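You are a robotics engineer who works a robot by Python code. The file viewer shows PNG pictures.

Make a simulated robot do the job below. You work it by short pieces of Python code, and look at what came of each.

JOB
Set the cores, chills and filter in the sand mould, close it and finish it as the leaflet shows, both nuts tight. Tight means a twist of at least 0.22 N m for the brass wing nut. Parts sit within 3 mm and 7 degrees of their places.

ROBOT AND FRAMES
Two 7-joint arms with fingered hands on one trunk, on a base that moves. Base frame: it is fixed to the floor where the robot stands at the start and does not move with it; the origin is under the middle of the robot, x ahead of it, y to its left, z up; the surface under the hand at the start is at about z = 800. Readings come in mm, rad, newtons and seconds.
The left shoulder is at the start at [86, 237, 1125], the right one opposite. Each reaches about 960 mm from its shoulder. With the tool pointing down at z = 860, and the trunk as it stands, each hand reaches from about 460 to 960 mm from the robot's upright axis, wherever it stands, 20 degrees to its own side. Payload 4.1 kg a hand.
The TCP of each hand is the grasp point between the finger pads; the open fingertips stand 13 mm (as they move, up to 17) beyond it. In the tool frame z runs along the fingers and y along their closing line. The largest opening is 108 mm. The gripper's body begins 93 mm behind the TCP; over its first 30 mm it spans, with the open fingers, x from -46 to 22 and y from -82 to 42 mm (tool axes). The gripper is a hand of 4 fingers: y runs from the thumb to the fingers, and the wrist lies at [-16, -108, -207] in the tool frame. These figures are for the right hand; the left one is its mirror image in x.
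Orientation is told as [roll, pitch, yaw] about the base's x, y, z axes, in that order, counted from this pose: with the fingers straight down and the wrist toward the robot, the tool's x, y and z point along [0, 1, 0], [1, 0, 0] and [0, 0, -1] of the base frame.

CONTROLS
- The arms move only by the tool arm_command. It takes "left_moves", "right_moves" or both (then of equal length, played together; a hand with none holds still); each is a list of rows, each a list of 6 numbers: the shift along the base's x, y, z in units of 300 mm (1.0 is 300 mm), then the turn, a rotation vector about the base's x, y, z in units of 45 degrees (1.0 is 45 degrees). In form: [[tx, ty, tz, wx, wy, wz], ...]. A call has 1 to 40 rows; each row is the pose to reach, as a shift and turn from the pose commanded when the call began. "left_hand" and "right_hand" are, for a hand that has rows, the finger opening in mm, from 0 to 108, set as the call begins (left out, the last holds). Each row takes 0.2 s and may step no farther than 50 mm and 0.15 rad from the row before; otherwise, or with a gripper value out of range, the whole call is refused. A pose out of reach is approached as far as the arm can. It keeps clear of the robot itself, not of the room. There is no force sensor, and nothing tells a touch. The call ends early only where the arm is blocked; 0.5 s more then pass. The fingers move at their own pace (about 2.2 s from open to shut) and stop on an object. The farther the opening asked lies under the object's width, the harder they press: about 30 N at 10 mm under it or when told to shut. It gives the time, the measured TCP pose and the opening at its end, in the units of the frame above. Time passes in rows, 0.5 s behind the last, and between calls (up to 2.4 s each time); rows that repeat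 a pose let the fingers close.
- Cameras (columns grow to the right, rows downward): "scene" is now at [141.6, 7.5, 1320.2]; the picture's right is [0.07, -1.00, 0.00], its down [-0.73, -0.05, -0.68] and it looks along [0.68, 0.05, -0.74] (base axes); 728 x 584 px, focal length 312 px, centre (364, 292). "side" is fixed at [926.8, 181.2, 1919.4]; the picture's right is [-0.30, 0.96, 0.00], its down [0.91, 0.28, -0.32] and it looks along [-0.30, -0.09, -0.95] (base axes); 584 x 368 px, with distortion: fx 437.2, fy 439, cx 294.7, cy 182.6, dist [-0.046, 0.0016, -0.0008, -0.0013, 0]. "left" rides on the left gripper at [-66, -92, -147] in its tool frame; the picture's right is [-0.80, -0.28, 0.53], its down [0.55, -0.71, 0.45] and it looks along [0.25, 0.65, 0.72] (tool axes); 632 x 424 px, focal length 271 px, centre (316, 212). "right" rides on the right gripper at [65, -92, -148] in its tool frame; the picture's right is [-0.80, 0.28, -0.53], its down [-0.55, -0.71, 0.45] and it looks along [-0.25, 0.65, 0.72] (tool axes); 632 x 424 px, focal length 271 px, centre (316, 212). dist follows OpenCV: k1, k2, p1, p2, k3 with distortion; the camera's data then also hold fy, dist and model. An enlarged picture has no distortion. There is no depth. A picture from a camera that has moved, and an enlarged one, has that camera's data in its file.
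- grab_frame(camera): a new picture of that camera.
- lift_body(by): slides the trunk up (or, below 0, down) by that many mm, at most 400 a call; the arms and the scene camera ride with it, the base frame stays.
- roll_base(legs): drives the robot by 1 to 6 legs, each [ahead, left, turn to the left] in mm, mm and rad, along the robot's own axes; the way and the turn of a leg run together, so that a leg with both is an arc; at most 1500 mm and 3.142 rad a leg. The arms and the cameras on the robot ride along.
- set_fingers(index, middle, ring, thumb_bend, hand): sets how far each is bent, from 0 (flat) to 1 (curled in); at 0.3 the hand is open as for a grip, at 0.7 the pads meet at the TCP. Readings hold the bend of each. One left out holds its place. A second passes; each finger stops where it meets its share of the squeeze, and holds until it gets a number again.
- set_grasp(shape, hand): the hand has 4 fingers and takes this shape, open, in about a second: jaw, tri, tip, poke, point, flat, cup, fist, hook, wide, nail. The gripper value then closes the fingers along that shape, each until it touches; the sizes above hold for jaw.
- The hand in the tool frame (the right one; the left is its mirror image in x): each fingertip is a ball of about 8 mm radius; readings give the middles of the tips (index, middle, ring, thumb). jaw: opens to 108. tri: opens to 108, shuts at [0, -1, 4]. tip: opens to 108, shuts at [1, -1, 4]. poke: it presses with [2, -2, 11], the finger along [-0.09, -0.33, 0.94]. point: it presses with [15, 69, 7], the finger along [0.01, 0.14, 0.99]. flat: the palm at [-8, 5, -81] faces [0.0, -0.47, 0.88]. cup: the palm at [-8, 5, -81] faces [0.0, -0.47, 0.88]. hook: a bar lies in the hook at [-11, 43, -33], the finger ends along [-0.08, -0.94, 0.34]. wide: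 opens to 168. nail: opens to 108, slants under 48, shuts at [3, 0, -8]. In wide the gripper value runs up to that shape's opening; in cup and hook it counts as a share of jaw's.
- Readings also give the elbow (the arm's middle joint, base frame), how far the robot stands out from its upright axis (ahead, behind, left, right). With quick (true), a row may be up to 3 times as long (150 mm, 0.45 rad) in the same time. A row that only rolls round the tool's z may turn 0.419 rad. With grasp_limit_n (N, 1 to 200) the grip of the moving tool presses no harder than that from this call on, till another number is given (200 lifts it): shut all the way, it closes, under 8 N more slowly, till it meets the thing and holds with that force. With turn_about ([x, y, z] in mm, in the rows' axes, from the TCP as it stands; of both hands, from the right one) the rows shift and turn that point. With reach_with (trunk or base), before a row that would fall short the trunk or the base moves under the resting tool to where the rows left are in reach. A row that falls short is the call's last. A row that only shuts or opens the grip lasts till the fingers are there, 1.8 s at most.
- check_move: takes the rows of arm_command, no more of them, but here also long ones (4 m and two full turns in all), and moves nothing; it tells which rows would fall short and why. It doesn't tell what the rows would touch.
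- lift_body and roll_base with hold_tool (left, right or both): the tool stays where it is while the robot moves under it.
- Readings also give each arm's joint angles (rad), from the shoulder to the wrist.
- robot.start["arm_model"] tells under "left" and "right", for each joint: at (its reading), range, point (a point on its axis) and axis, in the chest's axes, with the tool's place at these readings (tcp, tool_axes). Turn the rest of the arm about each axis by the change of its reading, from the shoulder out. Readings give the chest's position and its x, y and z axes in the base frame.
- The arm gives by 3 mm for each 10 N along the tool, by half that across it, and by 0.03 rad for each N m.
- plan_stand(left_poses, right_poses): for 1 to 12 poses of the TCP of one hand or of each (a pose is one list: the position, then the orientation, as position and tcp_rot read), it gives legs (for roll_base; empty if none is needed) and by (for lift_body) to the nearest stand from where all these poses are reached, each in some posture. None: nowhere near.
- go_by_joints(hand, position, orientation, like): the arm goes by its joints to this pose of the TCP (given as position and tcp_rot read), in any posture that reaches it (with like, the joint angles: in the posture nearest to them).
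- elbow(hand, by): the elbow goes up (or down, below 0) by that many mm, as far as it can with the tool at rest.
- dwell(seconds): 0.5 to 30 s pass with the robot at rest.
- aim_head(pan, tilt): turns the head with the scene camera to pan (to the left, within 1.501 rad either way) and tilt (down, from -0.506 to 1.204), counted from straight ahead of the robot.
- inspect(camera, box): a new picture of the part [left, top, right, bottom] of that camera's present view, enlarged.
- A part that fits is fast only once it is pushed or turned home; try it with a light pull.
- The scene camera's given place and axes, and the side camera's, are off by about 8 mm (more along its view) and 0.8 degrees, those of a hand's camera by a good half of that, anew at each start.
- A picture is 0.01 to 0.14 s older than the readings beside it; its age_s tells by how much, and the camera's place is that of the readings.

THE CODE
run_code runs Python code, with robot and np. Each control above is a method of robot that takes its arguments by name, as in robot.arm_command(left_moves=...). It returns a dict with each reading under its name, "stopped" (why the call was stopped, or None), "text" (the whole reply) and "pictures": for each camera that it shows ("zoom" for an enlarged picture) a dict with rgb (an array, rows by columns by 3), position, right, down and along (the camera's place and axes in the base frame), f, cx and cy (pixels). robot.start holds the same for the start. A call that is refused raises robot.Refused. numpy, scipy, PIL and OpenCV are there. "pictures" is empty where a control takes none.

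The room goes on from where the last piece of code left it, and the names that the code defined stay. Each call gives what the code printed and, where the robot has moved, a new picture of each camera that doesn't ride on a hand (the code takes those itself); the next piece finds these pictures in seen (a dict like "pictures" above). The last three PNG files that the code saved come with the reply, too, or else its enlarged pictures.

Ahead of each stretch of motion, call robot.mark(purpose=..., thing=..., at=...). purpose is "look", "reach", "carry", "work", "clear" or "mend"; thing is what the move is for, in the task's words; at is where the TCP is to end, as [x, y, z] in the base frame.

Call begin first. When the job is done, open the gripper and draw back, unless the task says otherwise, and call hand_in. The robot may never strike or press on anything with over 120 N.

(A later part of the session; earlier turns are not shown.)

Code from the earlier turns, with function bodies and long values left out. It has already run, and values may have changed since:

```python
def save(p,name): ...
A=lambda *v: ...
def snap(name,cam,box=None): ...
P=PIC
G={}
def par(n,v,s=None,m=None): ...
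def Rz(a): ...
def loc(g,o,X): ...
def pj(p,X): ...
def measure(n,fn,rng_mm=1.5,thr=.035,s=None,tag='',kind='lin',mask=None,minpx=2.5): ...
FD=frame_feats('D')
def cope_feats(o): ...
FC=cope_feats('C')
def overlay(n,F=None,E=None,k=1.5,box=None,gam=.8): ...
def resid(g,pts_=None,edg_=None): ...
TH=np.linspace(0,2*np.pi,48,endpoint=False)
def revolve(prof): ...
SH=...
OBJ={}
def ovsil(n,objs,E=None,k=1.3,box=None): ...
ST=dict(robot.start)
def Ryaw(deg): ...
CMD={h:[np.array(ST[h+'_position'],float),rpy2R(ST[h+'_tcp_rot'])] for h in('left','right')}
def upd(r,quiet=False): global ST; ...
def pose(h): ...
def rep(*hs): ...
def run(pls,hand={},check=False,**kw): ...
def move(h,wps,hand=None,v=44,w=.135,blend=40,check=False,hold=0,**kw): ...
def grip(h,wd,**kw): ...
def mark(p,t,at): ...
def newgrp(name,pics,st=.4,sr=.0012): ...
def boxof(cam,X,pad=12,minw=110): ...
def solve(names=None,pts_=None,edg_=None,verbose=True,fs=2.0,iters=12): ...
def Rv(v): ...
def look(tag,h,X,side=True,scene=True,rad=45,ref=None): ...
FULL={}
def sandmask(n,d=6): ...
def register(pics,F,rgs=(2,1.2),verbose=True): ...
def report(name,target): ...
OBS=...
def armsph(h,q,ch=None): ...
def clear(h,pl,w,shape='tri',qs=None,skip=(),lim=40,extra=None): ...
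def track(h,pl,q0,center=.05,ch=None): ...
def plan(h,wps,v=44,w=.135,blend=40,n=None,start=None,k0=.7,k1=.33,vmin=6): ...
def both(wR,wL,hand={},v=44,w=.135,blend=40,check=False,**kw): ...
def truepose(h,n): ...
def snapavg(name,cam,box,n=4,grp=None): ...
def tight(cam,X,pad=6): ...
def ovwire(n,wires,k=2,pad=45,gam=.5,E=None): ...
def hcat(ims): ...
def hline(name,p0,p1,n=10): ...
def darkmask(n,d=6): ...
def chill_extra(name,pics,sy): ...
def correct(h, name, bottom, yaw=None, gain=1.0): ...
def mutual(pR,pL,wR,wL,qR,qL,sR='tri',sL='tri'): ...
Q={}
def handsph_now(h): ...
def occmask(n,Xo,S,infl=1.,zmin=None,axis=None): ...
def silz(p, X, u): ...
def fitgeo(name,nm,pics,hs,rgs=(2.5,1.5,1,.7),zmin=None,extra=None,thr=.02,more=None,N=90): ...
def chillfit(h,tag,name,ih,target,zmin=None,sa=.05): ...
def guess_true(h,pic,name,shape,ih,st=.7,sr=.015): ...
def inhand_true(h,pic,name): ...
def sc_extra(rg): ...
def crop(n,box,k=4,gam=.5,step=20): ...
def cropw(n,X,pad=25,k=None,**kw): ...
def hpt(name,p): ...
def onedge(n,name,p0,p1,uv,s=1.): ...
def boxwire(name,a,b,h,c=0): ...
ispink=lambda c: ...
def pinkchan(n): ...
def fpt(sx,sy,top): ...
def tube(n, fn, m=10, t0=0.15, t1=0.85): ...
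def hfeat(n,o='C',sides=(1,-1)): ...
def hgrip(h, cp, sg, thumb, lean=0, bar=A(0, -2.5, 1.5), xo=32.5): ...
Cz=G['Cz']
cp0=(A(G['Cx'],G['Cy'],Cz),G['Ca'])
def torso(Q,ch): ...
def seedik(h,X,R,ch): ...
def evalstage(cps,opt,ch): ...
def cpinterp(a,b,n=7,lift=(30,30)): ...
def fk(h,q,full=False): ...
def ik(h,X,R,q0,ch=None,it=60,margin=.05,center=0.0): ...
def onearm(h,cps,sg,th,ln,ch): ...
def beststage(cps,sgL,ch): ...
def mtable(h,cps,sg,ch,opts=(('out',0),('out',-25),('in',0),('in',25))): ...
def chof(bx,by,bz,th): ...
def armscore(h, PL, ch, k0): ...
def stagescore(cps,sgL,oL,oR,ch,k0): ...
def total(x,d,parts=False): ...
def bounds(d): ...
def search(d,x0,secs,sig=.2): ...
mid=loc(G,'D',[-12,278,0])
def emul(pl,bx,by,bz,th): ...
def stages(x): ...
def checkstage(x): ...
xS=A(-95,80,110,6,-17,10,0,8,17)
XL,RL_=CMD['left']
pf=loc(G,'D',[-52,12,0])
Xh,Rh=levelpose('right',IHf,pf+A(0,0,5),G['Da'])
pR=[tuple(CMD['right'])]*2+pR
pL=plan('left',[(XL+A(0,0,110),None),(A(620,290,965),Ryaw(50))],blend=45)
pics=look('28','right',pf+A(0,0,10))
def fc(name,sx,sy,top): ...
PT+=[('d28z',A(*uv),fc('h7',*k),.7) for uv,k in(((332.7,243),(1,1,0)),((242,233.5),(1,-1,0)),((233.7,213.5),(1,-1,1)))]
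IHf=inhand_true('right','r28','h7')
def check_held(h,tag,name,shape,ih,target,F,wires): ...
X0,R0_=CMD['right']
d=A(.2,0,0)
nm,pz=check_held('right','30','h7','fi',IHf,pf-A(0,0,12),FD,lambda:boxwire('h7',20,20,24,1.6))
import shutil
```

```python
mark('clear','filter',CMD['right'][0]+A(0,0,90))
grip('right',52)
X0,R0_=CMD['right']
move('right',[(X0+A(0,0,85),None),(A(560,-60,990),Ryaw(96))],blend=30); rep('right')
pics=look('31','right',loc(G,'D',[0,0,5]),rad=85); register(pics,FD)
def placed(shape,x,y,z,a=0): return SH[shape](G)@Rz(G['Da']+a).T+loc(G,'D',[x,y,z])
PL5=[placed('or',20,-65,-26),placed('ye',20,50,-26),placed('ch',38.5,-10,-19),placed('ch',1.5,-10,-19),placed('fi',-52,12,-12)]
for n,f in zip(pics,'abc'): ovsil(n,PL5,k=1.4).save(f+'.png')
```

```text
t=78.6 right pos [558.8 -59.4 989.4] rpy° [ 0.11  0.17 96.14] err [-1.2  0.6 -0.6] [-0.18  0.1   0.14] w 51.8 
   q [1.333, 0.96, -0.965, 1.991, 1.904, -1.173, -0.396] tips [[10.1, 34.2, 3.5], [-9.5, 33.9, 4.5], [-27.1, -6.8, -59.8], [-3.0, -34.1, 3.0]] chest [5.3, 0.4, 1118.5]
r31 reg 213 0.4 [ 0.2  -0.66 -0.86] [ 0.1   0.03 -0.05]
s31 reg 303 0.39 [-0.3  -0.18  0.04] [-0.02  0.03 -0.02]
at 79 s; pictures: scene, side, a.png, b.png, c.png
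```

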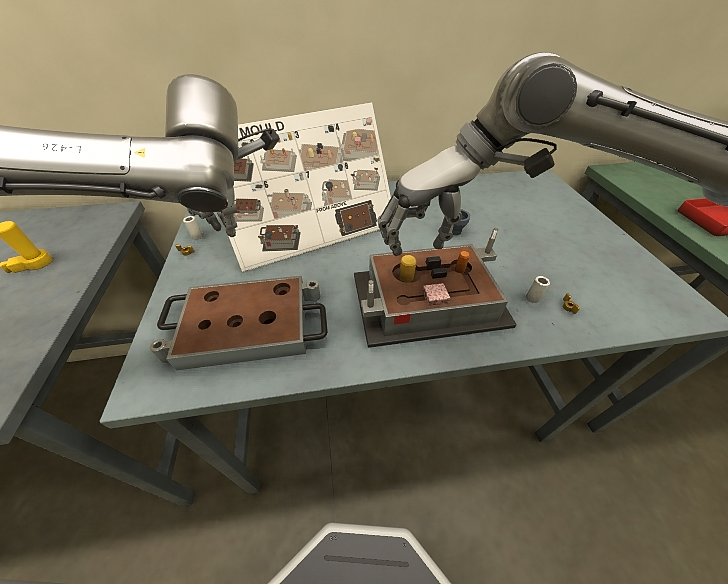

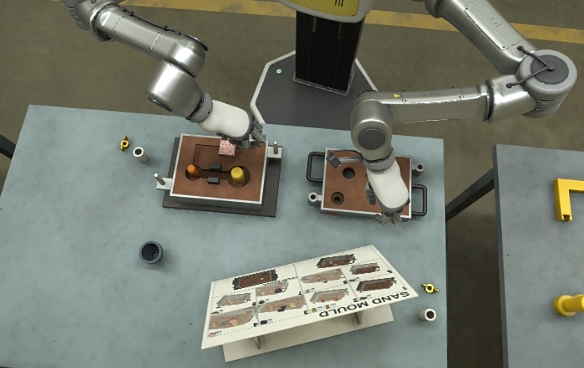

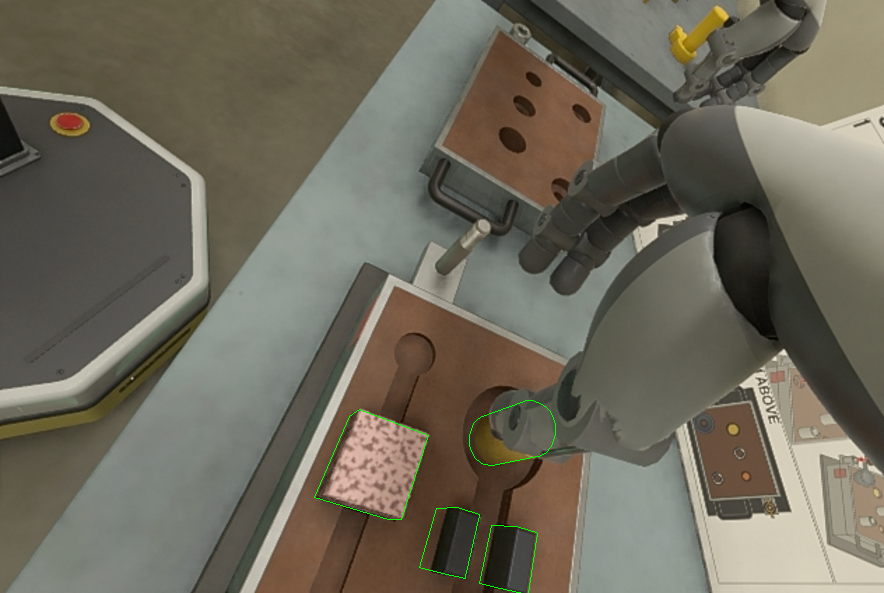

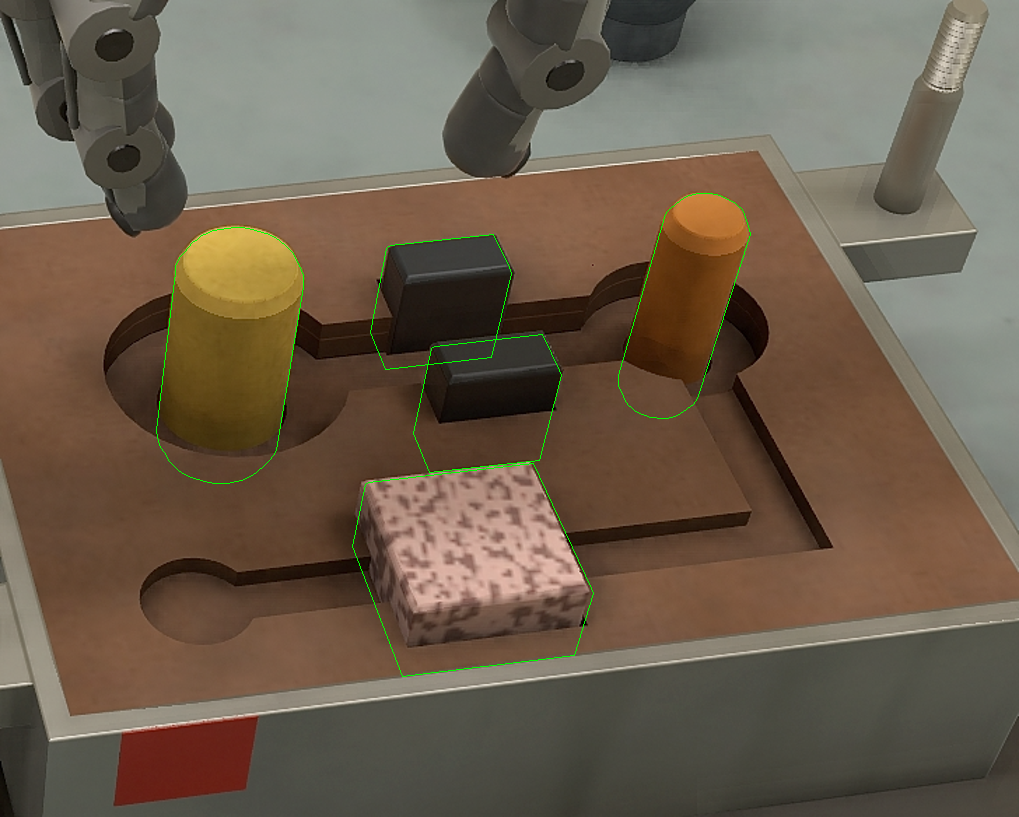

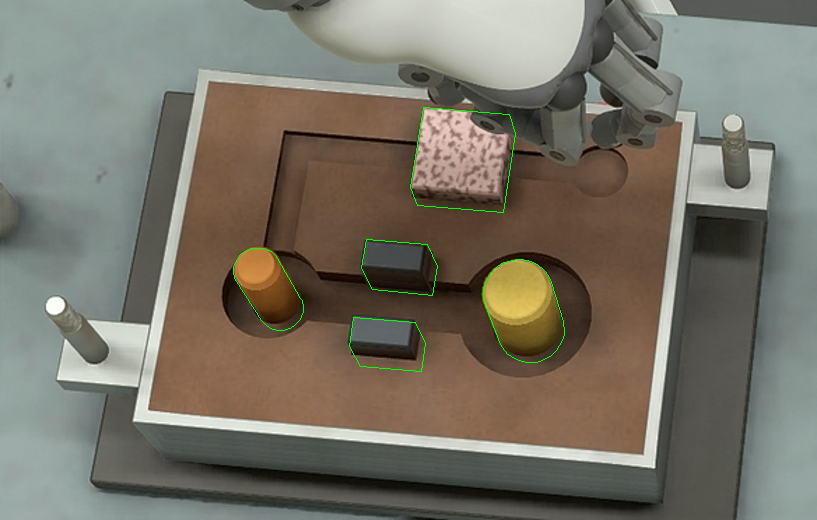

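```python
def resync():
    for h in('left','right'): X,R=pose(h); CMD[h]=[X.copy(),R.copy()]
a_,b_=stages(xS)
mark('reach','upper mould half',a_['right'][0][0])
upd(robot.lift_body(by=110)); 
upd(robot.roll_base(legs=[[-90.7,84.9,0.105]])); resync(); rep('left','right'); print(ST['robot x, y, heading'],ST['chest axes'])
```

```text
t=82.4 left pos [ 491.   432.9 1076.8] rpy° [ 0.17  0.17 55.98] err [0. 0. 0.] [0. 0. 0.] w 20.4 
   q [1.475, 1.203, -1.414, 2.187, 1.117, -1.745, 2.15] tips [[-9.8, 16.1, 3.6], [10.1, 16.9, 3.9], [26.5, -7.8, -59.7], [0.4, -18.6, 2.8]] chest [-87.8, 80.3, 1228.0]
t=82.4 right pos [ 469.4   79.5 1098.5] rpy° [ -0.06  -0.17 102.16] err [0. 0. 0.] [0. 0. 0.] w 51.8 
   q [1.34, 0.962, -0.972, 1.988, 1.908, -1.168, -0.4] tips [[10.1, 34.2, 3.5], [-9.5, 33.9, 4.5], [-27.1, -6.8, -59.8], [-3.0, -34.1, 3.0]] chest [-87.8, 80.3, 1228.0]
[-93.1, 82.1, 0.106] [[0.9943, 0.1061, -0.0045], [-0.1061, 0.9944, -0.0003], [0.0044, 0.0008, 1.0]]
at 82 s; pictures: scene, side
```

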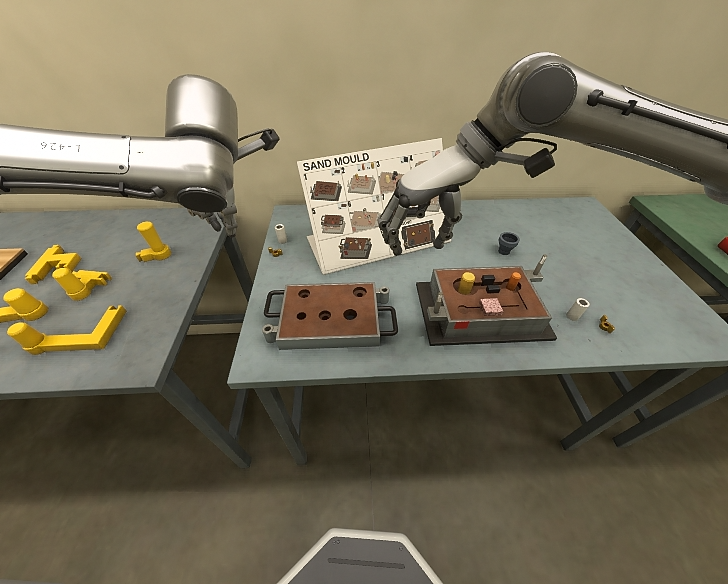

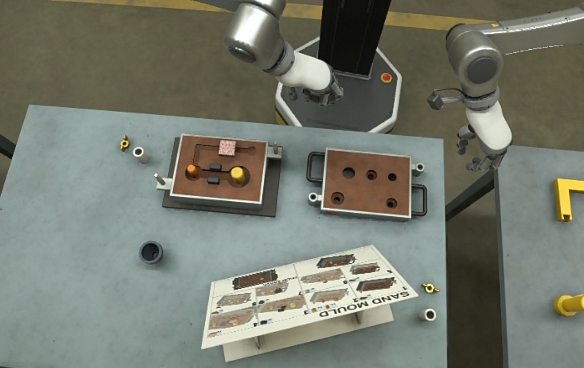

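```python
pics=look('32','right',loc(G,'D',[0,0,5]),rad=110); register(pics,FD,rgs=(4,2,1.2))
pics=look('33','left',loc(G,'C',[0,0,0]),rad=110); register(pics,FC,rgs=(4,2,1.2))
def copesph():
    S=[(x,y,z,10) for x in np.linspace(-76,76,9) for y in np.linspace(-106,106,12) for z in(-10,-30) if abs(x)>70 or abs(y)>100 or z<-20]
    for sg in(1,-1):
        S+=[(sg*x,sg*155,-12,5.5) for x in np.linspace(-5,70,8)]+[(sg*x,sg*y,-12,5.5) for x in(-5,70) for y in(125,140)]+[(-sg*55,sg*138,z,12) for z in(-10,-28)]
    return np.array(S,float)
CS=copesph()
def copeclear(cps,skip=('cope',),lim=60):
    out={}
    for i,(c_,a) in enumerate(cps):
        Qq=CS[:,:3]@Rz(a).T+c_
        for k,f in OBS.items():
            if k in skip: continue
            d=(f(Qq)-CS[:,3]).min()
            if k not in out or d<out[k][0]: out[k]=(round(float(d),1),i)
    return {k:v for k,v in out.items() if v[0]<lim}
from scipy.interpolate import PchipInterpolator
def copepath(keys,vrot=.095,v=22):
    # keys: (x,y,z,yaw); smooth path with eased rows
    K=np.array(keys,float); seg=np.sqrt((np.diff(K[:,:3],axis=0)**2).sum(1)+(np.diff(K[:,3])*160)**2); t=np.r_[0,np.cumsum(seg)]
    f=PchipInterpolator(t,K); tt=np.linspace(0,t[-1],600); D=f(tt); dl=np.sqrt((np.diff(D[:,:3],axis=0)**2).sum(1)+(np.diff(D[:,3])*160)**2); L=np.r_[0,np.cumsum(dl)]; Lm=(L[1:]+L[:-1])/2
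    vv=np.minimum(v,np.minimum(5+.5*Lm,4+.35*(L[-1]-Lm))); s=np.r_[0,np.cumsum(np.maximum(dl/vv,abs(np.diff(D[:,3]))/vrot))]; n=int(np.ceil(s[-1]))
    return [(r_[:3],r_[3]) for r_ in f(np.interp(np.linspace(0,s[-1],n+1)[1:],s,tt))]
aM=G['Ca']-np.radians(107); c0=cp0[0]; a0=G['Ca']
keys=[(*c0,a0),(c0[0],c0[1],Cz+22,a0),(c0[0]-14,c0[1]-16,Cz+45,a0-.35),(c0[0]-18,c0[1]-58,Cz+50,a0-.95),(mid[0]-12,mid[1]+10,Cz+42,aM+.3),(mid[0],mid[1],Cz+18,aM),(mid[0],mid[1],Cz,aM)]
cps=copepath(keys); print(len(cps),copeclear(cps))
BAR=A(0,-3,0)
PLs={'left':[hgrip('left',cp,-1,'in',10,BAR) for cp in [cp0]+cps],'right':[hgrip('right',cp,1,'out',0,BAR) for cp in [cp0]+cps]}
AP={}
for h in PLs:
    X,R=PLs[h][0]; AP[h]=plan(h,[(X+A(0,0,110),R),(X+A(0,0,34),R)],blend=35)
    Q[h],es=track(h,AP[h]+PLs[h],ST[h+'_joint angles'],center=.12); Q[h]=Q[h][len(AP[h]):]; print(h,es.max(),Q[h][0],Q[h][-1],clear(h,PLs[h],10,qs=Q[h],skip=['cope'],lim=50),clear(h,PLs[h][:1],22,lim=30))
print(mutual(PLs['right'],PLs['left'],10,10,Q['right'],Q['left']))
print(run({h:[AP[h][len(AP[h])//2],AP[h][-1]]+PLs[h] for h in PLs},check=True))
```

```text
r32 reg 24 0.22 [ 1.04 -0.97  0.91] [ 0.11  0.09 -0.03]
s32 reg 350 0.39 [-1.27  0.69 -0.77] [ 0.06  0.02 -0.04]
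l33 reg 192 0.27 [-0.3  -0.09 -0.64] [ 0.    0.02 -0.01]
s33 reg 406 0.36 [-0.61  0.3  -0.25] [ 0.02 -0.03 -0.03]
26 {'table': (-0.3, 25), 'leaf': (34.5, 25), 'drag': (47.7, 23), 'pinL': (53.4, 8)}
left 0.07611124716963566 [ 1.08   0.827 -1.356  1.661  1.111 -1.734  2.753] [ 1.322  0.191 -1.493  0.886  1.081 -0.933  0.958] {'table': (13.0, 26, 0), 'leaf': (40.7, 13, 4)} {'table': (11.9, 0, 0), 'cope': (7.8, 0, 20)}
right 0.01937970304655033 [ 1.02   0.661 -1.152  1.614  1.598 -0.979 -0.711] [ 1.341  0.3   -1.815  2.01   0.635 -1.642  2.363] {'table': (15.7, 26, 0), 'pinL': (13.1, 0, 26)} {'table': (15.7, 0, 0), 'pinL': (13.1, 0, 26), 'cope': (0.0, 0, 2)}
[165. 165. 166. 164. 159. 154. 148. 143. 139. 134. 130. 127. 124. 122. 120. 119. 119. 120. 122. 120. 114. 103.  76.  57.  54.  53.  51.]
every row is in reach
left fingertips at the last pose, as now bent (base frame): [[704.0, 102.0, 822.0], [707.0, 122.0, 822.0], [695.0, 141.0, 889.0], [672.0, 115.0, 829.0]]
right fingertips at the last pose, as now bent (base frame): [[421.0, 212.0, 826.0], [420.0, 193.0, 825.0], [376.0, 179.0, 890.0], [352.0, 205.0, 827.0]]
at 82 s; pictures: scene, side, 388_zoom.png, 390_zoom.png, 392_zoom.png
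```

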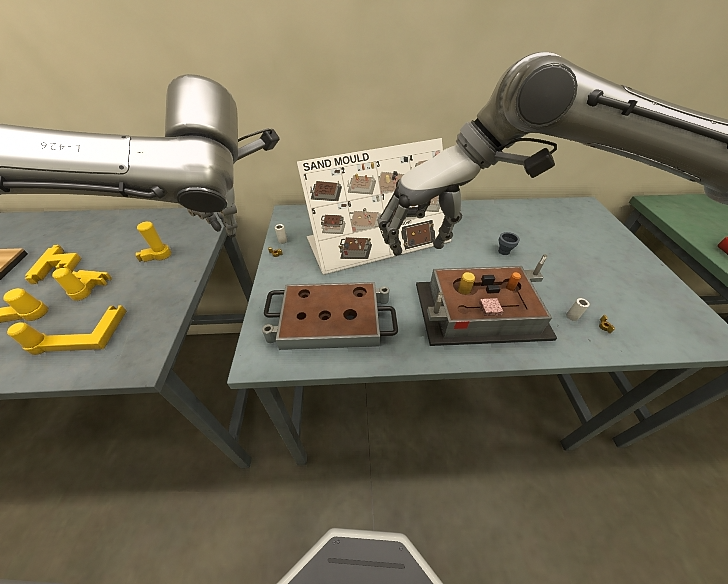

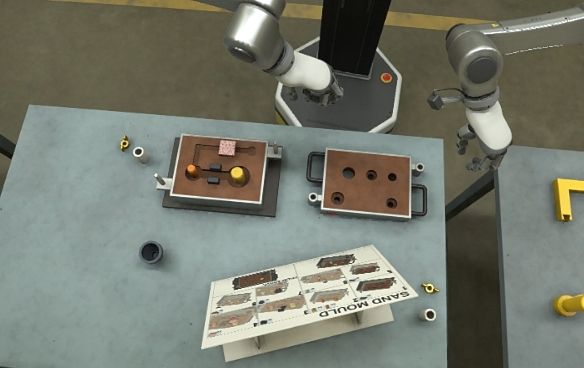

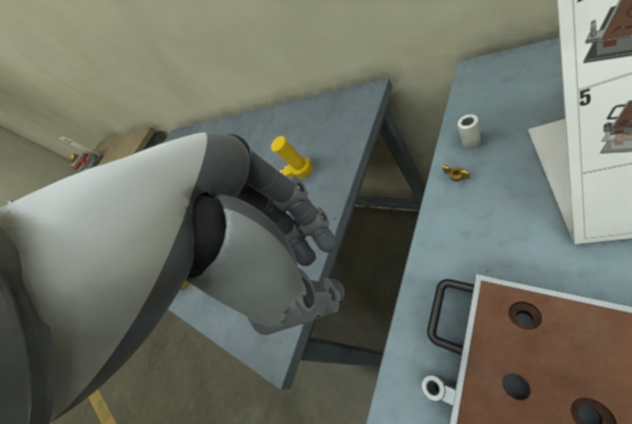

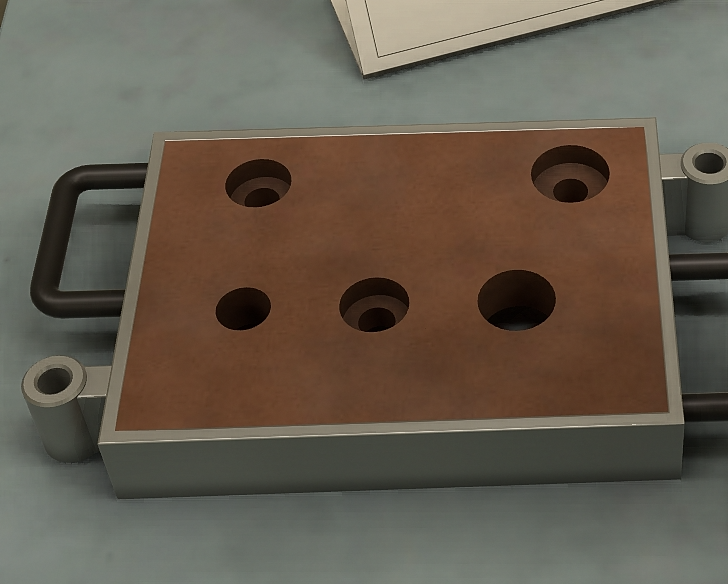

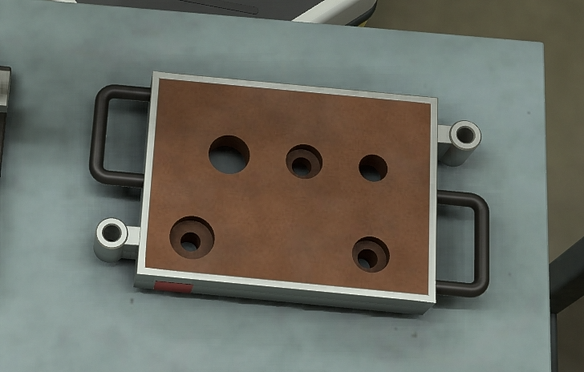

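```python
X,R=pose('right'); Xg,Rg=PLs['right'][0]
def tonow(W): return (W-Xg)@Rg@R.T+X
pinW=revolve([(5,0),(5,61)])+loc(G,'D',[-55,138,0]); wall=loc(G,'C',[[x,y,z] for x in(10,55) for y in(100,116) for z in(0,-40)]); barW=loc(G,'C',[[x,155+5.5*np.cos(t),-12+5.5*np.sin(t)] for x in(20,45) for t in TH])
snap('s34','scene',[370,110,560,270]); P['s34']['grp']='gs32'
ovsil('s34',[tonow(pinW),tonow(wall),tonow(barW)],k=1.3).save('a.png'); print((pinW.mean(0)+A(0,0,30.5)-Xg)@Rg)
```

```text
[  13.456  -92.174 -104.955]
at 82 s; pictures: a.png
```

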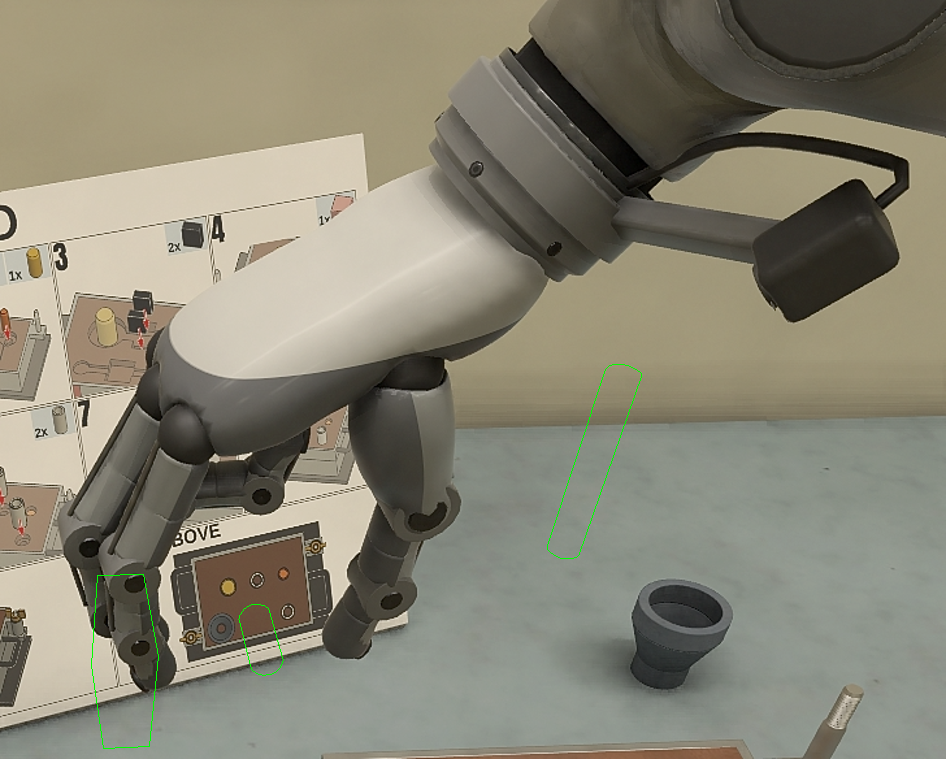

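```python
n=max(len(AP[h]) for h in AP)
for h in PLs:
    X,R=PLs[h][0]; AP[h]=plan(h,[(X+A(0,0,110),R),(X+A(0,0,30),R)],blend=35,n=n)
run(AP,{'left':22,'right':22}); rep('left','right')
def handlefit(h,tag,sg,o='C',F=None,extra=True):
    n=h[0]+tag; FULL[h]=snap(n+'f',h); W=loc(G,o,[[sg*x,sg*y,z] for x in(-10,75) for y in(110,160) for z in(-18,0)]); snap(n,h,boxof(h,W,15,100)); newgrp('g'+n,[n,n+'f'],1.,.0015); S=handsph_now(h); Xo=W.mean(0)
    for rg in(3,1.5,1):
        E=[e for t,f in hfeat(n,o,(sg,)).items() for e in [measure(n,f,rng_mm=rg,tag=t,mask=occmask(n,Xo+A(0,0,-30),S))] if e]
        E+=[e for m in(n,n+'f') for t,f in (F or FC).items() if t[:3]!='lug' for e in [measure(m,f,rng_mm=rg,tag=t,mask=(lambda u,m1=sandmask(m),m2=occmask(m,Xo+A(0,0,-30),S):m1(u) and m2(u)))] if e]
        solve([f'g{n}:{i}' for i in range(6)],[],E,verbose=False)
    X,R=truepose(h,n); print(h,len(resid(G,[],E)),'true-read',X-pose(h)[0],'true-cmd',X-CMD[h][0],'bar in tool',R.T@(loc(G,o,[sg*32.5,sg*155,-12])-X)); return n,E
nR,ER=handlefit('right','35',1); nL,EL=handlefit('left','35',-1)
overlay(nR,hfeat(nR,'C',(1,)),ER,k=1.2).save('a.png'); overlay(nL,hfeat(nL,'C',(-1,)),EL,k=1.2).save('b.png')
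```

```text
t=85.2 left pos [516.5 424.5 858.7] rpy° [  0.     9.91 101.87] err [-0.831  0.42  -0.514] [ 0.09  0.02 -0.11] w 23.7 
   q [1.201, 0.885, -1.459, 1.735, 1.218, -1.7, 2.805] tips [[-8.9, 18.0, 4.5], [9.8, 18.3, 4.4], [26.5, -7.8, -59.7], [0.8, -20.0, 3.4]] chest [-88.7, 79.5, 1227.1]
t=85.2 right pos [518.2 107.2 860.1] rpy° [ -0.06  -0.17 102.16] err [ 0.118 -0.184  0.365] [ 0.18 -0.02  0.18] w 22.4 
   q [1.087, 0.71, -1.182, 1.676, 1.646, -0.967, -0.667] tips [[8.6, 18.8, 3.8], [-9.1, 19.0, 5.1], [-27.1, -6.8, -59.8], [-0.7, -19.4, 3.2]] chest [-88.7, 79.5, 1227.1]
right 100 true-read [0.912 0.714 0.053] true-cmd [1.03  0.53  0.418] bar in tool [ 1.146 -3.366 30.41 ]
left 75 true-read [ 2.031 -0.903 -0.402] true-cmd [ 1.2   -0.483 -0.916] bar in tool [ 1.09   2.738 28.519]
at 85 s; pictures: scene, side, a.png, b.png
```

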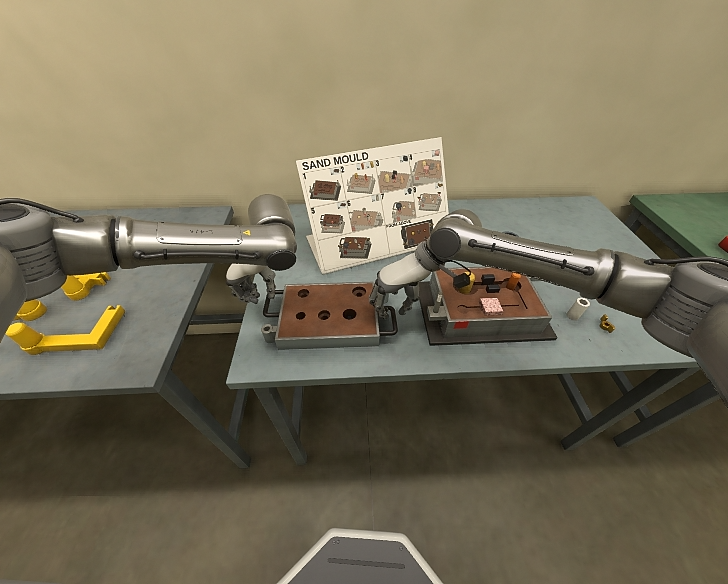

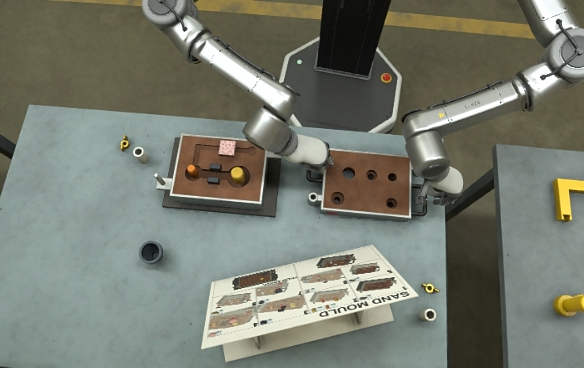

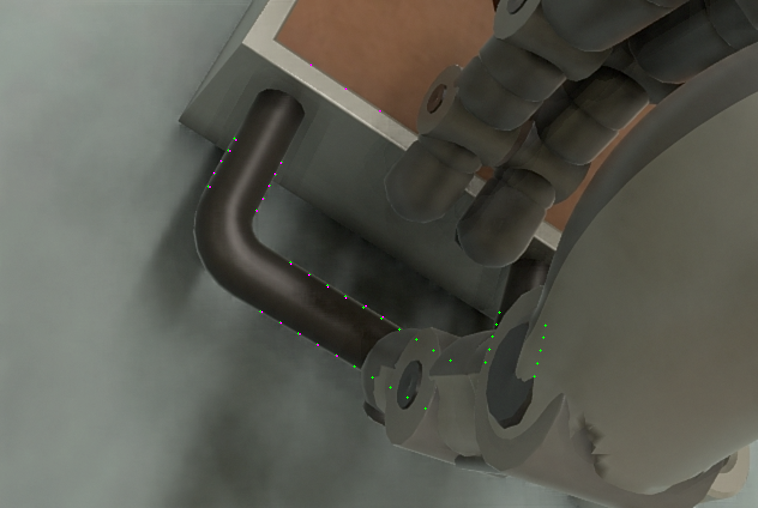

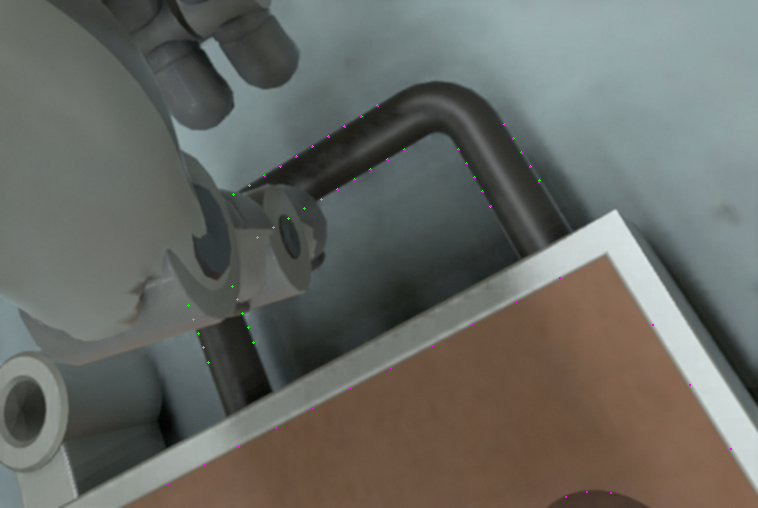

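```python
BAR=A(0,-2,0); OFF={h:truepose(h,h[0]+'35')[0]-CMD[h][0] for h in CMD}
gL=hgrip('left',cp0,-1,'in',10,BAR); gR=hgrip('right',cp0,1,'out',0,BAR)
both([(gR[0]-.7*OFF['right'],gR[1])],[(gL[0]-.7*OFF['left'],gL[1])],v=12); rep('left','right')
nR,ER=handlefit('right','36',1); nL,EL=handlefit('left','36',-1)
hcat([overlay(nR,None,ER,k=1),overlay(nL,None,EL,k=1)]).save('a.png')
```

```text
t=87.4 left pos [516.4 422.7 828.9] rpy° [ -0.11   9.97 101.81] err [-0.295 -0.755 -1.129] [ 0.05 -0.1  -0.15] w 23.7 
   q [1.162, 0.852, -1.475, 1.689, 1.176, -1.663, 2.801] tips [[-8.9, 18.0, 4.5], [9.8, 18.3, 4.4], [26.5, -7.8, -59.7], [0.8, -20.0, 3.4]] chest [-88.9, 78.1, 1227.7]
t=87.4 right pos [517.9 101.4 832.2] rpy° [ -0.34  -0.4  101.99] err [ 0.331 -4.635  2.758] [ 0.46 -0.25  0.01] w 21.9 
   q [1.045, 0.695, -1.187, 1.639, 1.63, -0.941, -0.712] tips [[8.6, 18.8, 3.8], [-9.7, 16.3, 4.4], [-27.1, -6.8, -59.8], [-0.7, -19.4, 3.2]] chest [-88.9, 78.1, 1227.7]
right 92 true-read [-0.616  2.198 -0.6  ] true-cmd [-0.285 -2.437  2.158] bar in tool [-1.557  0.527  1.876]
left 61 true-read [ 0.929 -1.476 -0.21 ] true-cmd [ 0.634 -2.231 -1.339] bar in tool [-0.597 -0.338 -1.   ]
at 87 s; pictures: scene, side, a.png
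```

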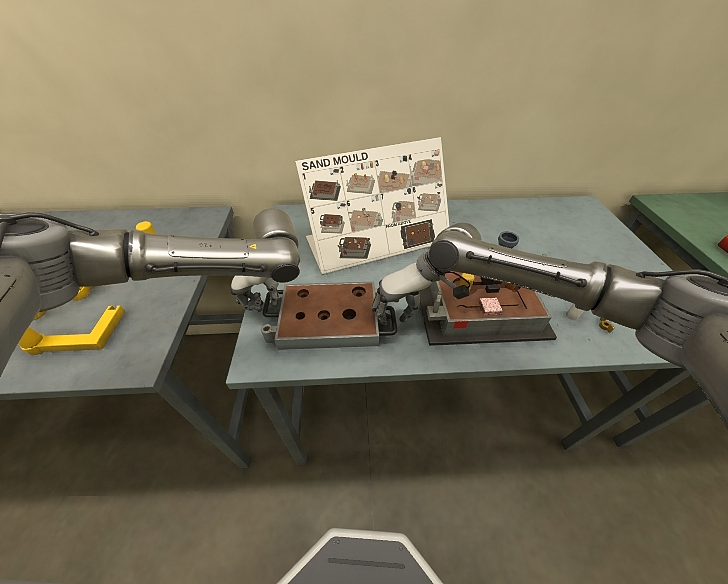

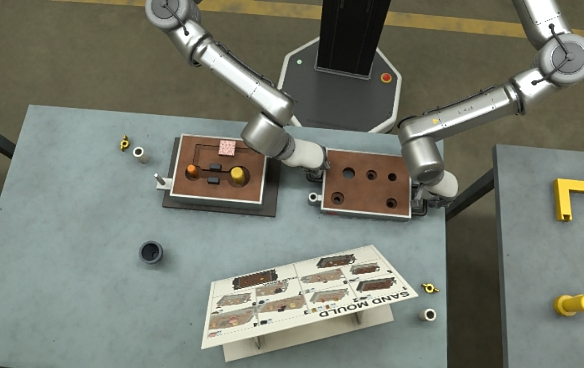

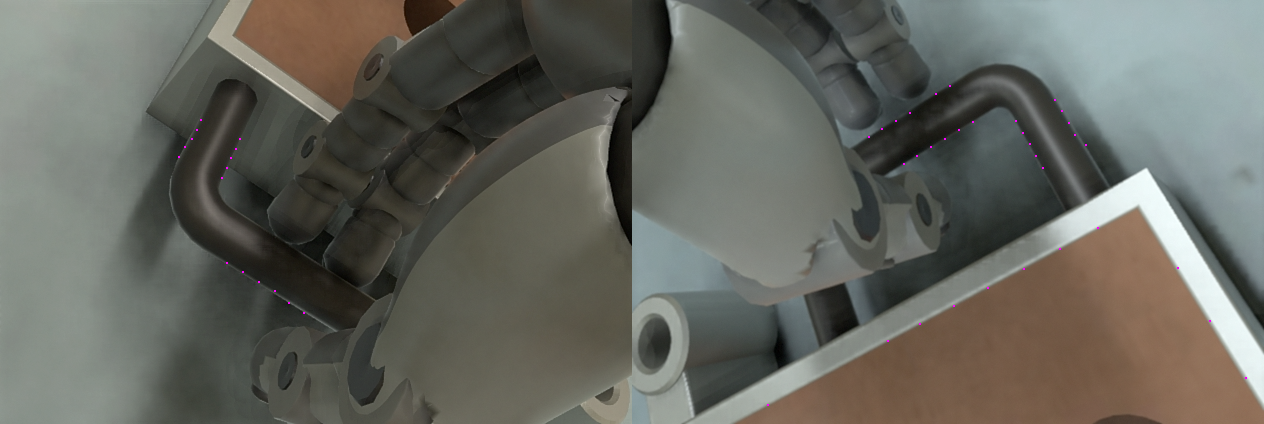

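```python
run({h:[tuple(CMD[h])]*4 for h in CMD},{'left':0,'right':0},grasp_limit_n=200); rep('left','right')
snap('d37','side',[290,130,450,235]); FULL['scene']=snap('s37f','scene'); snap('s37','scene',[255,260,415,385])
for n in('s37','s37f'): P[n]['grp']='gs33'
nm=['Cx','Cy','Ca']; old=[G[k] for k in nm]
for rg in(3,1.5):
    E=[e for n in('d37','s37') for t,f in FC.items() for e in [measure(n,f,rng_mm=rg,tag=t,mask=None if t[:3]=='lug' else sandmask(n))] if e]; solve(nm,[],E,verbose=False)
print(A(*[G[k] for k in nm])-old)
nR,ER=handlefit('right','37',1); nL,EL=handlefit('left','37',-1)
hcat([overlay(nR,None,ER,k=1),overlay(nL,None,EL,k=1)]).save('a.png'); save(P['s37'],'b.png')
```

```text
t=89.5 left pos [516.8 424.2 827.6] rpy° [ -0.06   9.97 101.76] err [ 0.105  0.745 -2.429] [ 0.04 -0.05 -0.21] w 4.9 
   q [1.161, 0.853, -1.477, 1.693, 1.175, -1.663, 2.803] tips [[-9.4, 6.5, 3.8], [11.2, 6.9, 4.2], [26.5, -5.3, -67.7], [-0.4, -13.7, 2.4]] chest [-87.2, 80.0, 1226.6]
t=89.5 right pos [517.3 104.7 831.1] rpy° [ -0.23   0.   101.53] err [-0.269 -1.335  1.658] [ 0.05 -0.22 -0.45] w 4.0 
   q [1.049, 0.689, -1.197, 1.644, 1.609, -0.935, -0.686] tips [[12.7, 9.9, 5.0], [-4.8, 9.9, 3.1], [-27.9, -6.0, -71.1], [0.7, -12.3, 2.2]] chest [-87.2, 80.0, 1226.6]
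[-0.301  0.51  -0.   ]
right 77 true-read [0.209 2.13  0.209] true-cmd [-0.06   0.795  1.867] bar in tool [-0.488 -2.01   1.578]
left 56 true-read [ 0.339 -1.259 -0.442] true-cmd [ 0.444 -0.515 -2.871] bar in tool [-0.248 -1.746 -2.309]
at 90 s; pictures: scene, side, a.png, b.png
```

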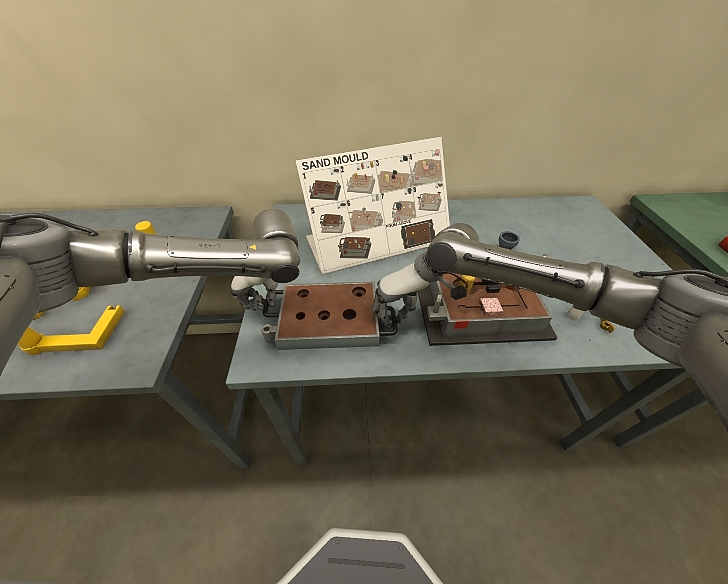

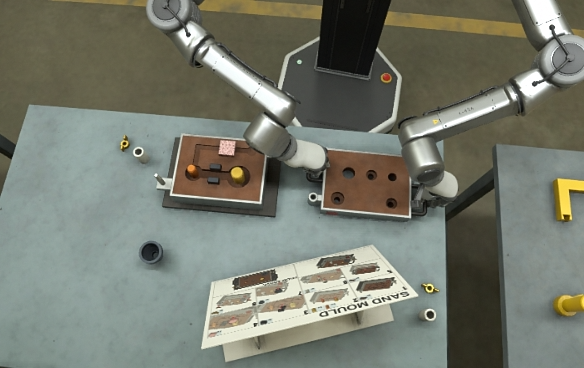

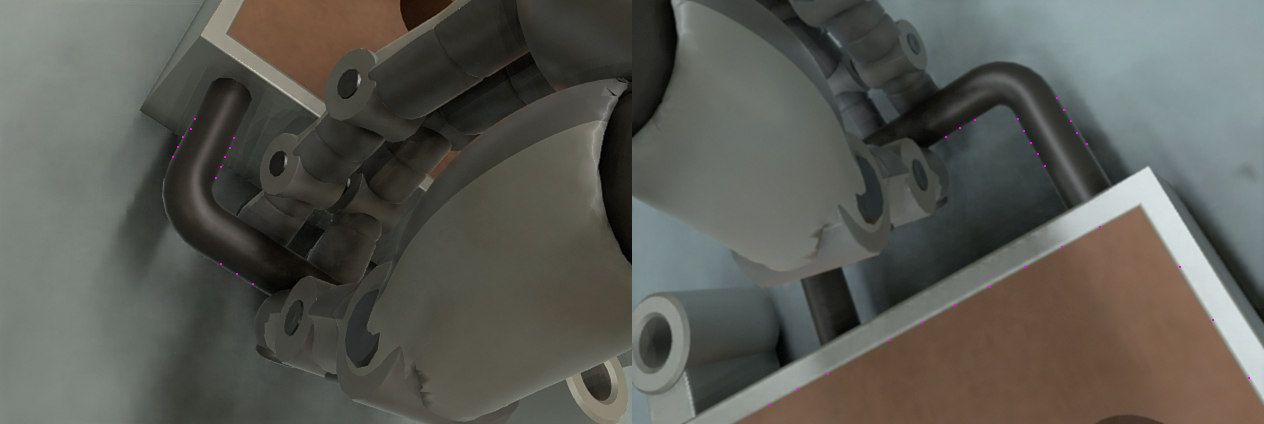

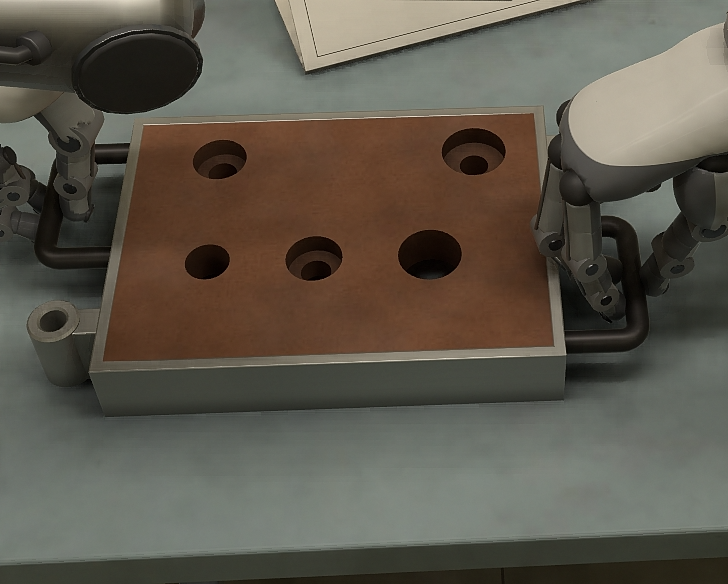

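```python
cpN=(A(G['Cx'],G['Cy'],Cz),G['Ca'])
def attach(cp): return {h:(Rz(-cp[1])@(CMD[h][0]-cp[0]),Rz(-cp[1])@CMD[h][1]) for h in CMD}
def coperows(att,cps): return {h:[(c_+Rz(a)@att[h][0],Rz(a)@att[h][1]) for c_,a in cps] for h in att}
ATT=attach(cpN)
mark('carry','upper mould half',coperows(ATT,[(mid,aM)])['right'][0][0])
run(coperows(ATT,[(cpN[0]+A(0,0,z),cpN[1]) for z in(2,5,9,14,19,23,25)])); rep('left','right')
# full 6-dof model of the carried half
_loc=loc
def loc(g,o,X):
    X=np.asarray(X,float)@Rz(g[o+'a']).T
    if o+'u' in g: X=X@Rv([g[o+'u'],g[o+'v'],0]).T
    return X+A(g[o+'x'],g[o+'y'],g[o+'z'])
FK_=cope_feats('K'); KN=['Kx','Ky','Kz','Ka','Ku','Kv']
def setK(c_,a,u_=0,v_=0):
    for k,v in zip(KN,(*c_,a,u_,v_)): par(k,v,10 if k in KN[:3] else .1)
def copefit(tag,rgs=(5,3,1.5,1),reg=True,hands=()):
    W=loc(G,'K',[[x,y,z] for x in(-90,90) for y in(-160,160) for z in(-40,0)]); pics=[]
    for cam,pre in(('scene','s'),('side','d')):
        n=pre+tag; FULL[cam]=snap(n+'f',cam); snap(n,cam,boxof(cam,W,3,100)); pics.append(n)
    if reg:
        snap('s'+tag+'D','scene',boxof('scene',loc(G,'D',[[x,y,0] for x in(-90,90) for y in(-150,150)]),8,122)); register(['s'+tag+'D'],FD,rgs=(3,1.5)); P['s'+tag]['grp']='gs'+tag+'D'
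    S=np.vstack([handsph_now(h) for h in('left','right')]+[armsph(h,A(*ST[h+'_joint angles'])) for h in('left','right')])
    for rg in rgs:
        Xo=loc(G,'K',[0,0,-30])
        E=[e for n in pics for t,f in FK_.items() for e in [measure(n,f,rng_mm=rg,tag=t,mask=(lambda u,m1=sandmask(n),m2=occmask(n,Xo,S),t=t:(t[:3]=='lug' or m1(u)) and m2(u)))] if e]
        sd=solve(KN,[],E,verbose=False)
    r=resid(G,[],E); print('cope n',[sum(len(e['uv']) for e in E if e['pic']==n) for n in pics],'med',np.median(abs(r)).round(2),'pos',A(G['Kx'],G['Ky'],G['Kz']),'yaw',np.degrees(G['Ka']).round(2),'tilt',np.degrees([G['Ku'],G['Kv']]).round(2),'sd',[round(float(sd[k]),4) for k in KN])
    return pics,E
setK(cpN[0]+A(0,0,20),cpN[1]); pics,E=copefit('38',rgs=(6,4,2,1.2))
overlay(pics[0],FK_,E,k=1.3).save('a.png'); snap('r38','right',boxof('right',loc(G,'K',[[x,y,-12] for x in(-10,75) for y in(110,160)]),15,100)); snap('l38','left',boxof('left',loc(G,'K',[[-x,-y,-12] for x in(-10,75) for y in(110,160)]),15,100)); hcat([overlay('r38',k=1),overlay('l38',k=1)]).save('b.png')
```

```text
t=91.4 left pos [518.  424.4 852.7] rpy° [  0.11   9.97 101.87] err [ 1.305  0.945 -2.329] [ 0.01  0.12 -0.13] w 4.1 
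   q [1.183, 0.878, -1.454, 1.73, 1.203, -1.7, 2.805] tips [[-11.5, 6.8, 4.3], [11.2, 6.9, 4.2], [27.1, -4.7, -71.1], [-0.4, -13.7, 2.4]] chest [-85.3, 81.7, 1231.8]
t=91.4 right pos [518.2 105.3 855.8] rpy° [  0.     0.17 102.1 ] err [ 0.631 -0.735  1.358] [-0.17 -0.04  0.12] w 4.4 
   q [1.07, 0.71, -1.18, 1.682, 1.627, -0.963, -0.667] tips [[9.3, 10.5, 4.8], [-7.6, 9.9, 2.7], [-27.0, -3.7, -71.1], [1.0, -10.7, 2.3]] chest [-85.3, 81.7, 1231.8]
s38D reg 163 0.38 [-0.45 -0.2   0.25] [-0.02  0.03 -0.05]
cope n [199, 190] med 0.28 pos [519.05  264.182 865.465] yaw 191.69 tilt [0.2  0.73] sd [0.0292, 0.0297, 0.0477, 0.0004, 0.0007, 0.0008]
at 91 s; pictures: scene, side, a.png, b.png
```

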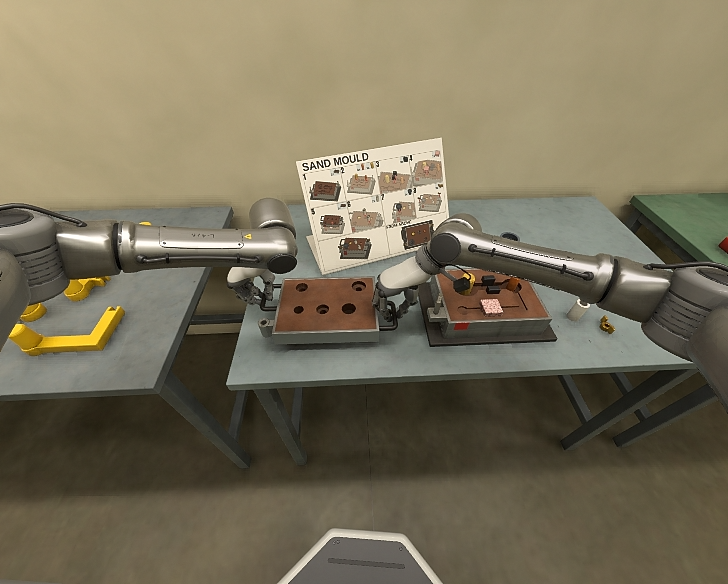

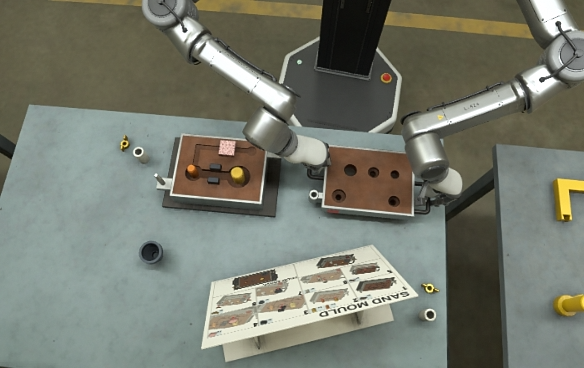

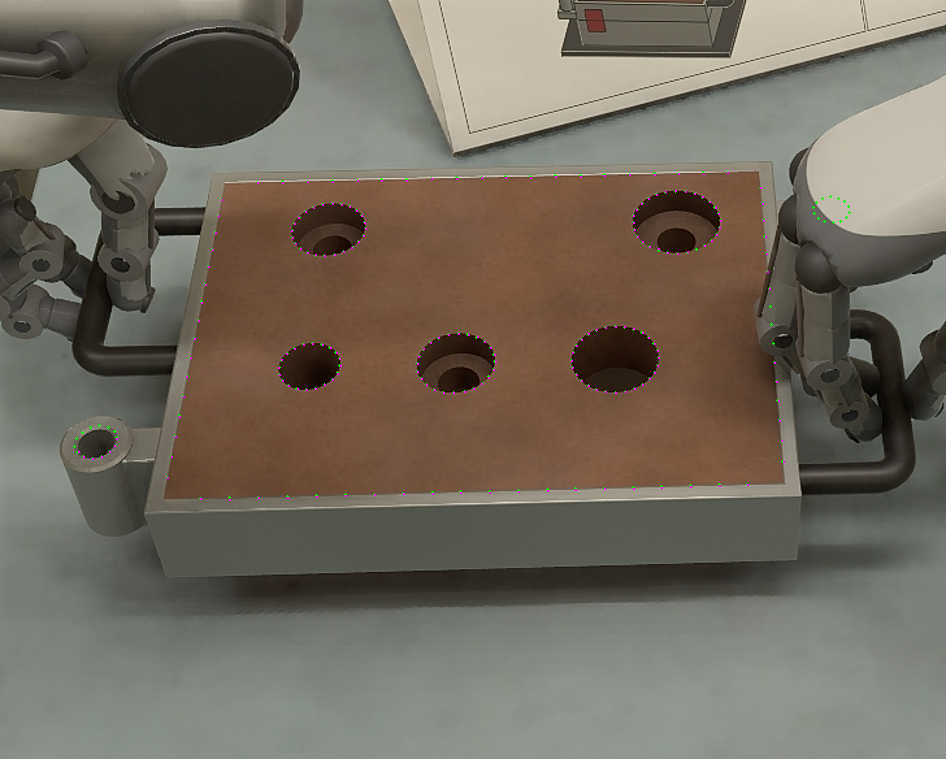

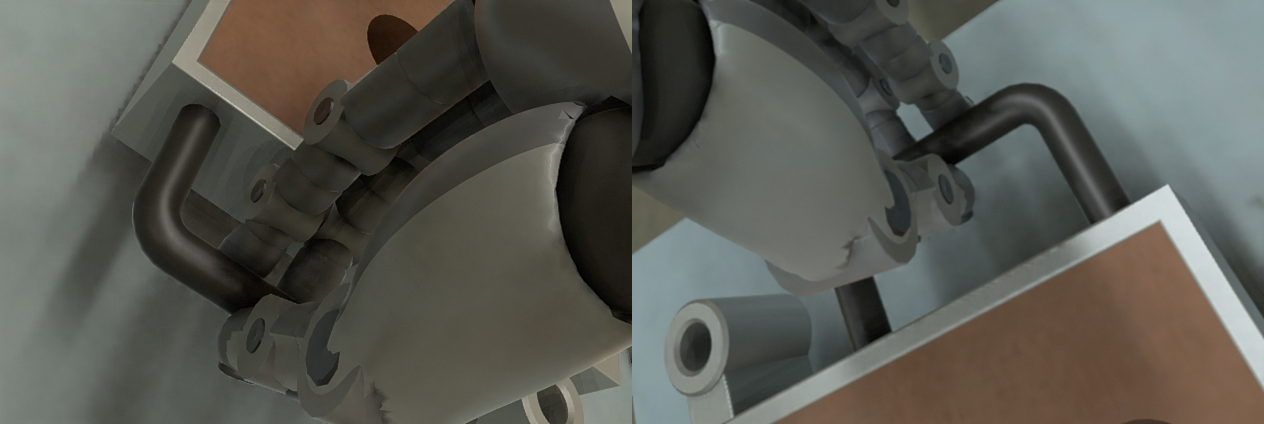

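```python
c0=cpN[0]
keys=[(c0[0],c0[1],Cz+25,a0),(c0[0]-14,c0[1]-16,Cz+45,a0-.35),(c0[0]-18,c0[1]-58,Cz+50,a0-.95),(mid[0]-12,mid[1]+10,Cz+42,aM+.3),(mid[0],mid[1],Cz+18,aM),(mid[0],mid[1],Cz+.3,aM)]
cps=copepath(keys,vrot=.085,v=20); pls=coperows(ATT,cps); print(len(cps),run(pls,check=True).split('fingertips')[0])
run(pls); rep('left','right')
setK(A(mid[0],mid[1],Cz),aM); pics,E=copefit('39',rgs=(6,4,2,1.2))
overlay(pics[0],FK_,E,k=1.2).save('a.png'); overlay(pics[1],FK_,E,k=1.3).save('b.png')
```

```text
27 every row is in reach
left 
t=97.3 left pos [687.5 114.5 831.2] rpy° [ 0.06  9.91 -4.76] err [-1.947 -0.356  0.871] [ 0.05 -0.09  0.25] w 0.0 
   q [1.367, 0.216, -1.6, 0.934, 1.141, -0.892, 1.021] tips [[-8.1, 11.3, 6.6], [11.3, -10.0, -2.2], [27.3, -5.1, -69.0], [-5.1, 6.6, -1.0]] chest [-90.0, 79.5, 1227.7]
t=97.3 right pos [383.2 209.2 835. ] rpy° [ 0.52 -0.34 -4.76] err [-2.439  2.385  5.258] [ 0.48 -0.39  0.26] w 0.0 
   q [0.681, 0.143, -1.258, 1.906, 0.023, -1.939, 1.609] tips [[10.2, 9.1, 4.2], [-11.4, -11.3, -4.7], [-27.0, -3.7, -71.1], [3.0, 6.2, -0.3]] chest [-90.0, 79.5, 1227.7]
s39D reg 188 0.38 [-0.06  0.14  0.1 ] [ 0.02  0.02 -0.01]
cope n [8, 4] med 1.23 pos [542.421 157.359 839.325] yaw 82.97 tilt [ 2.49 -3.28] sd [1.0779, 0.6973, 2.0783, 0.0051, 0.0883, 0.0286]
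at 97 s; pictures: scene, side, a.png, b.png
```

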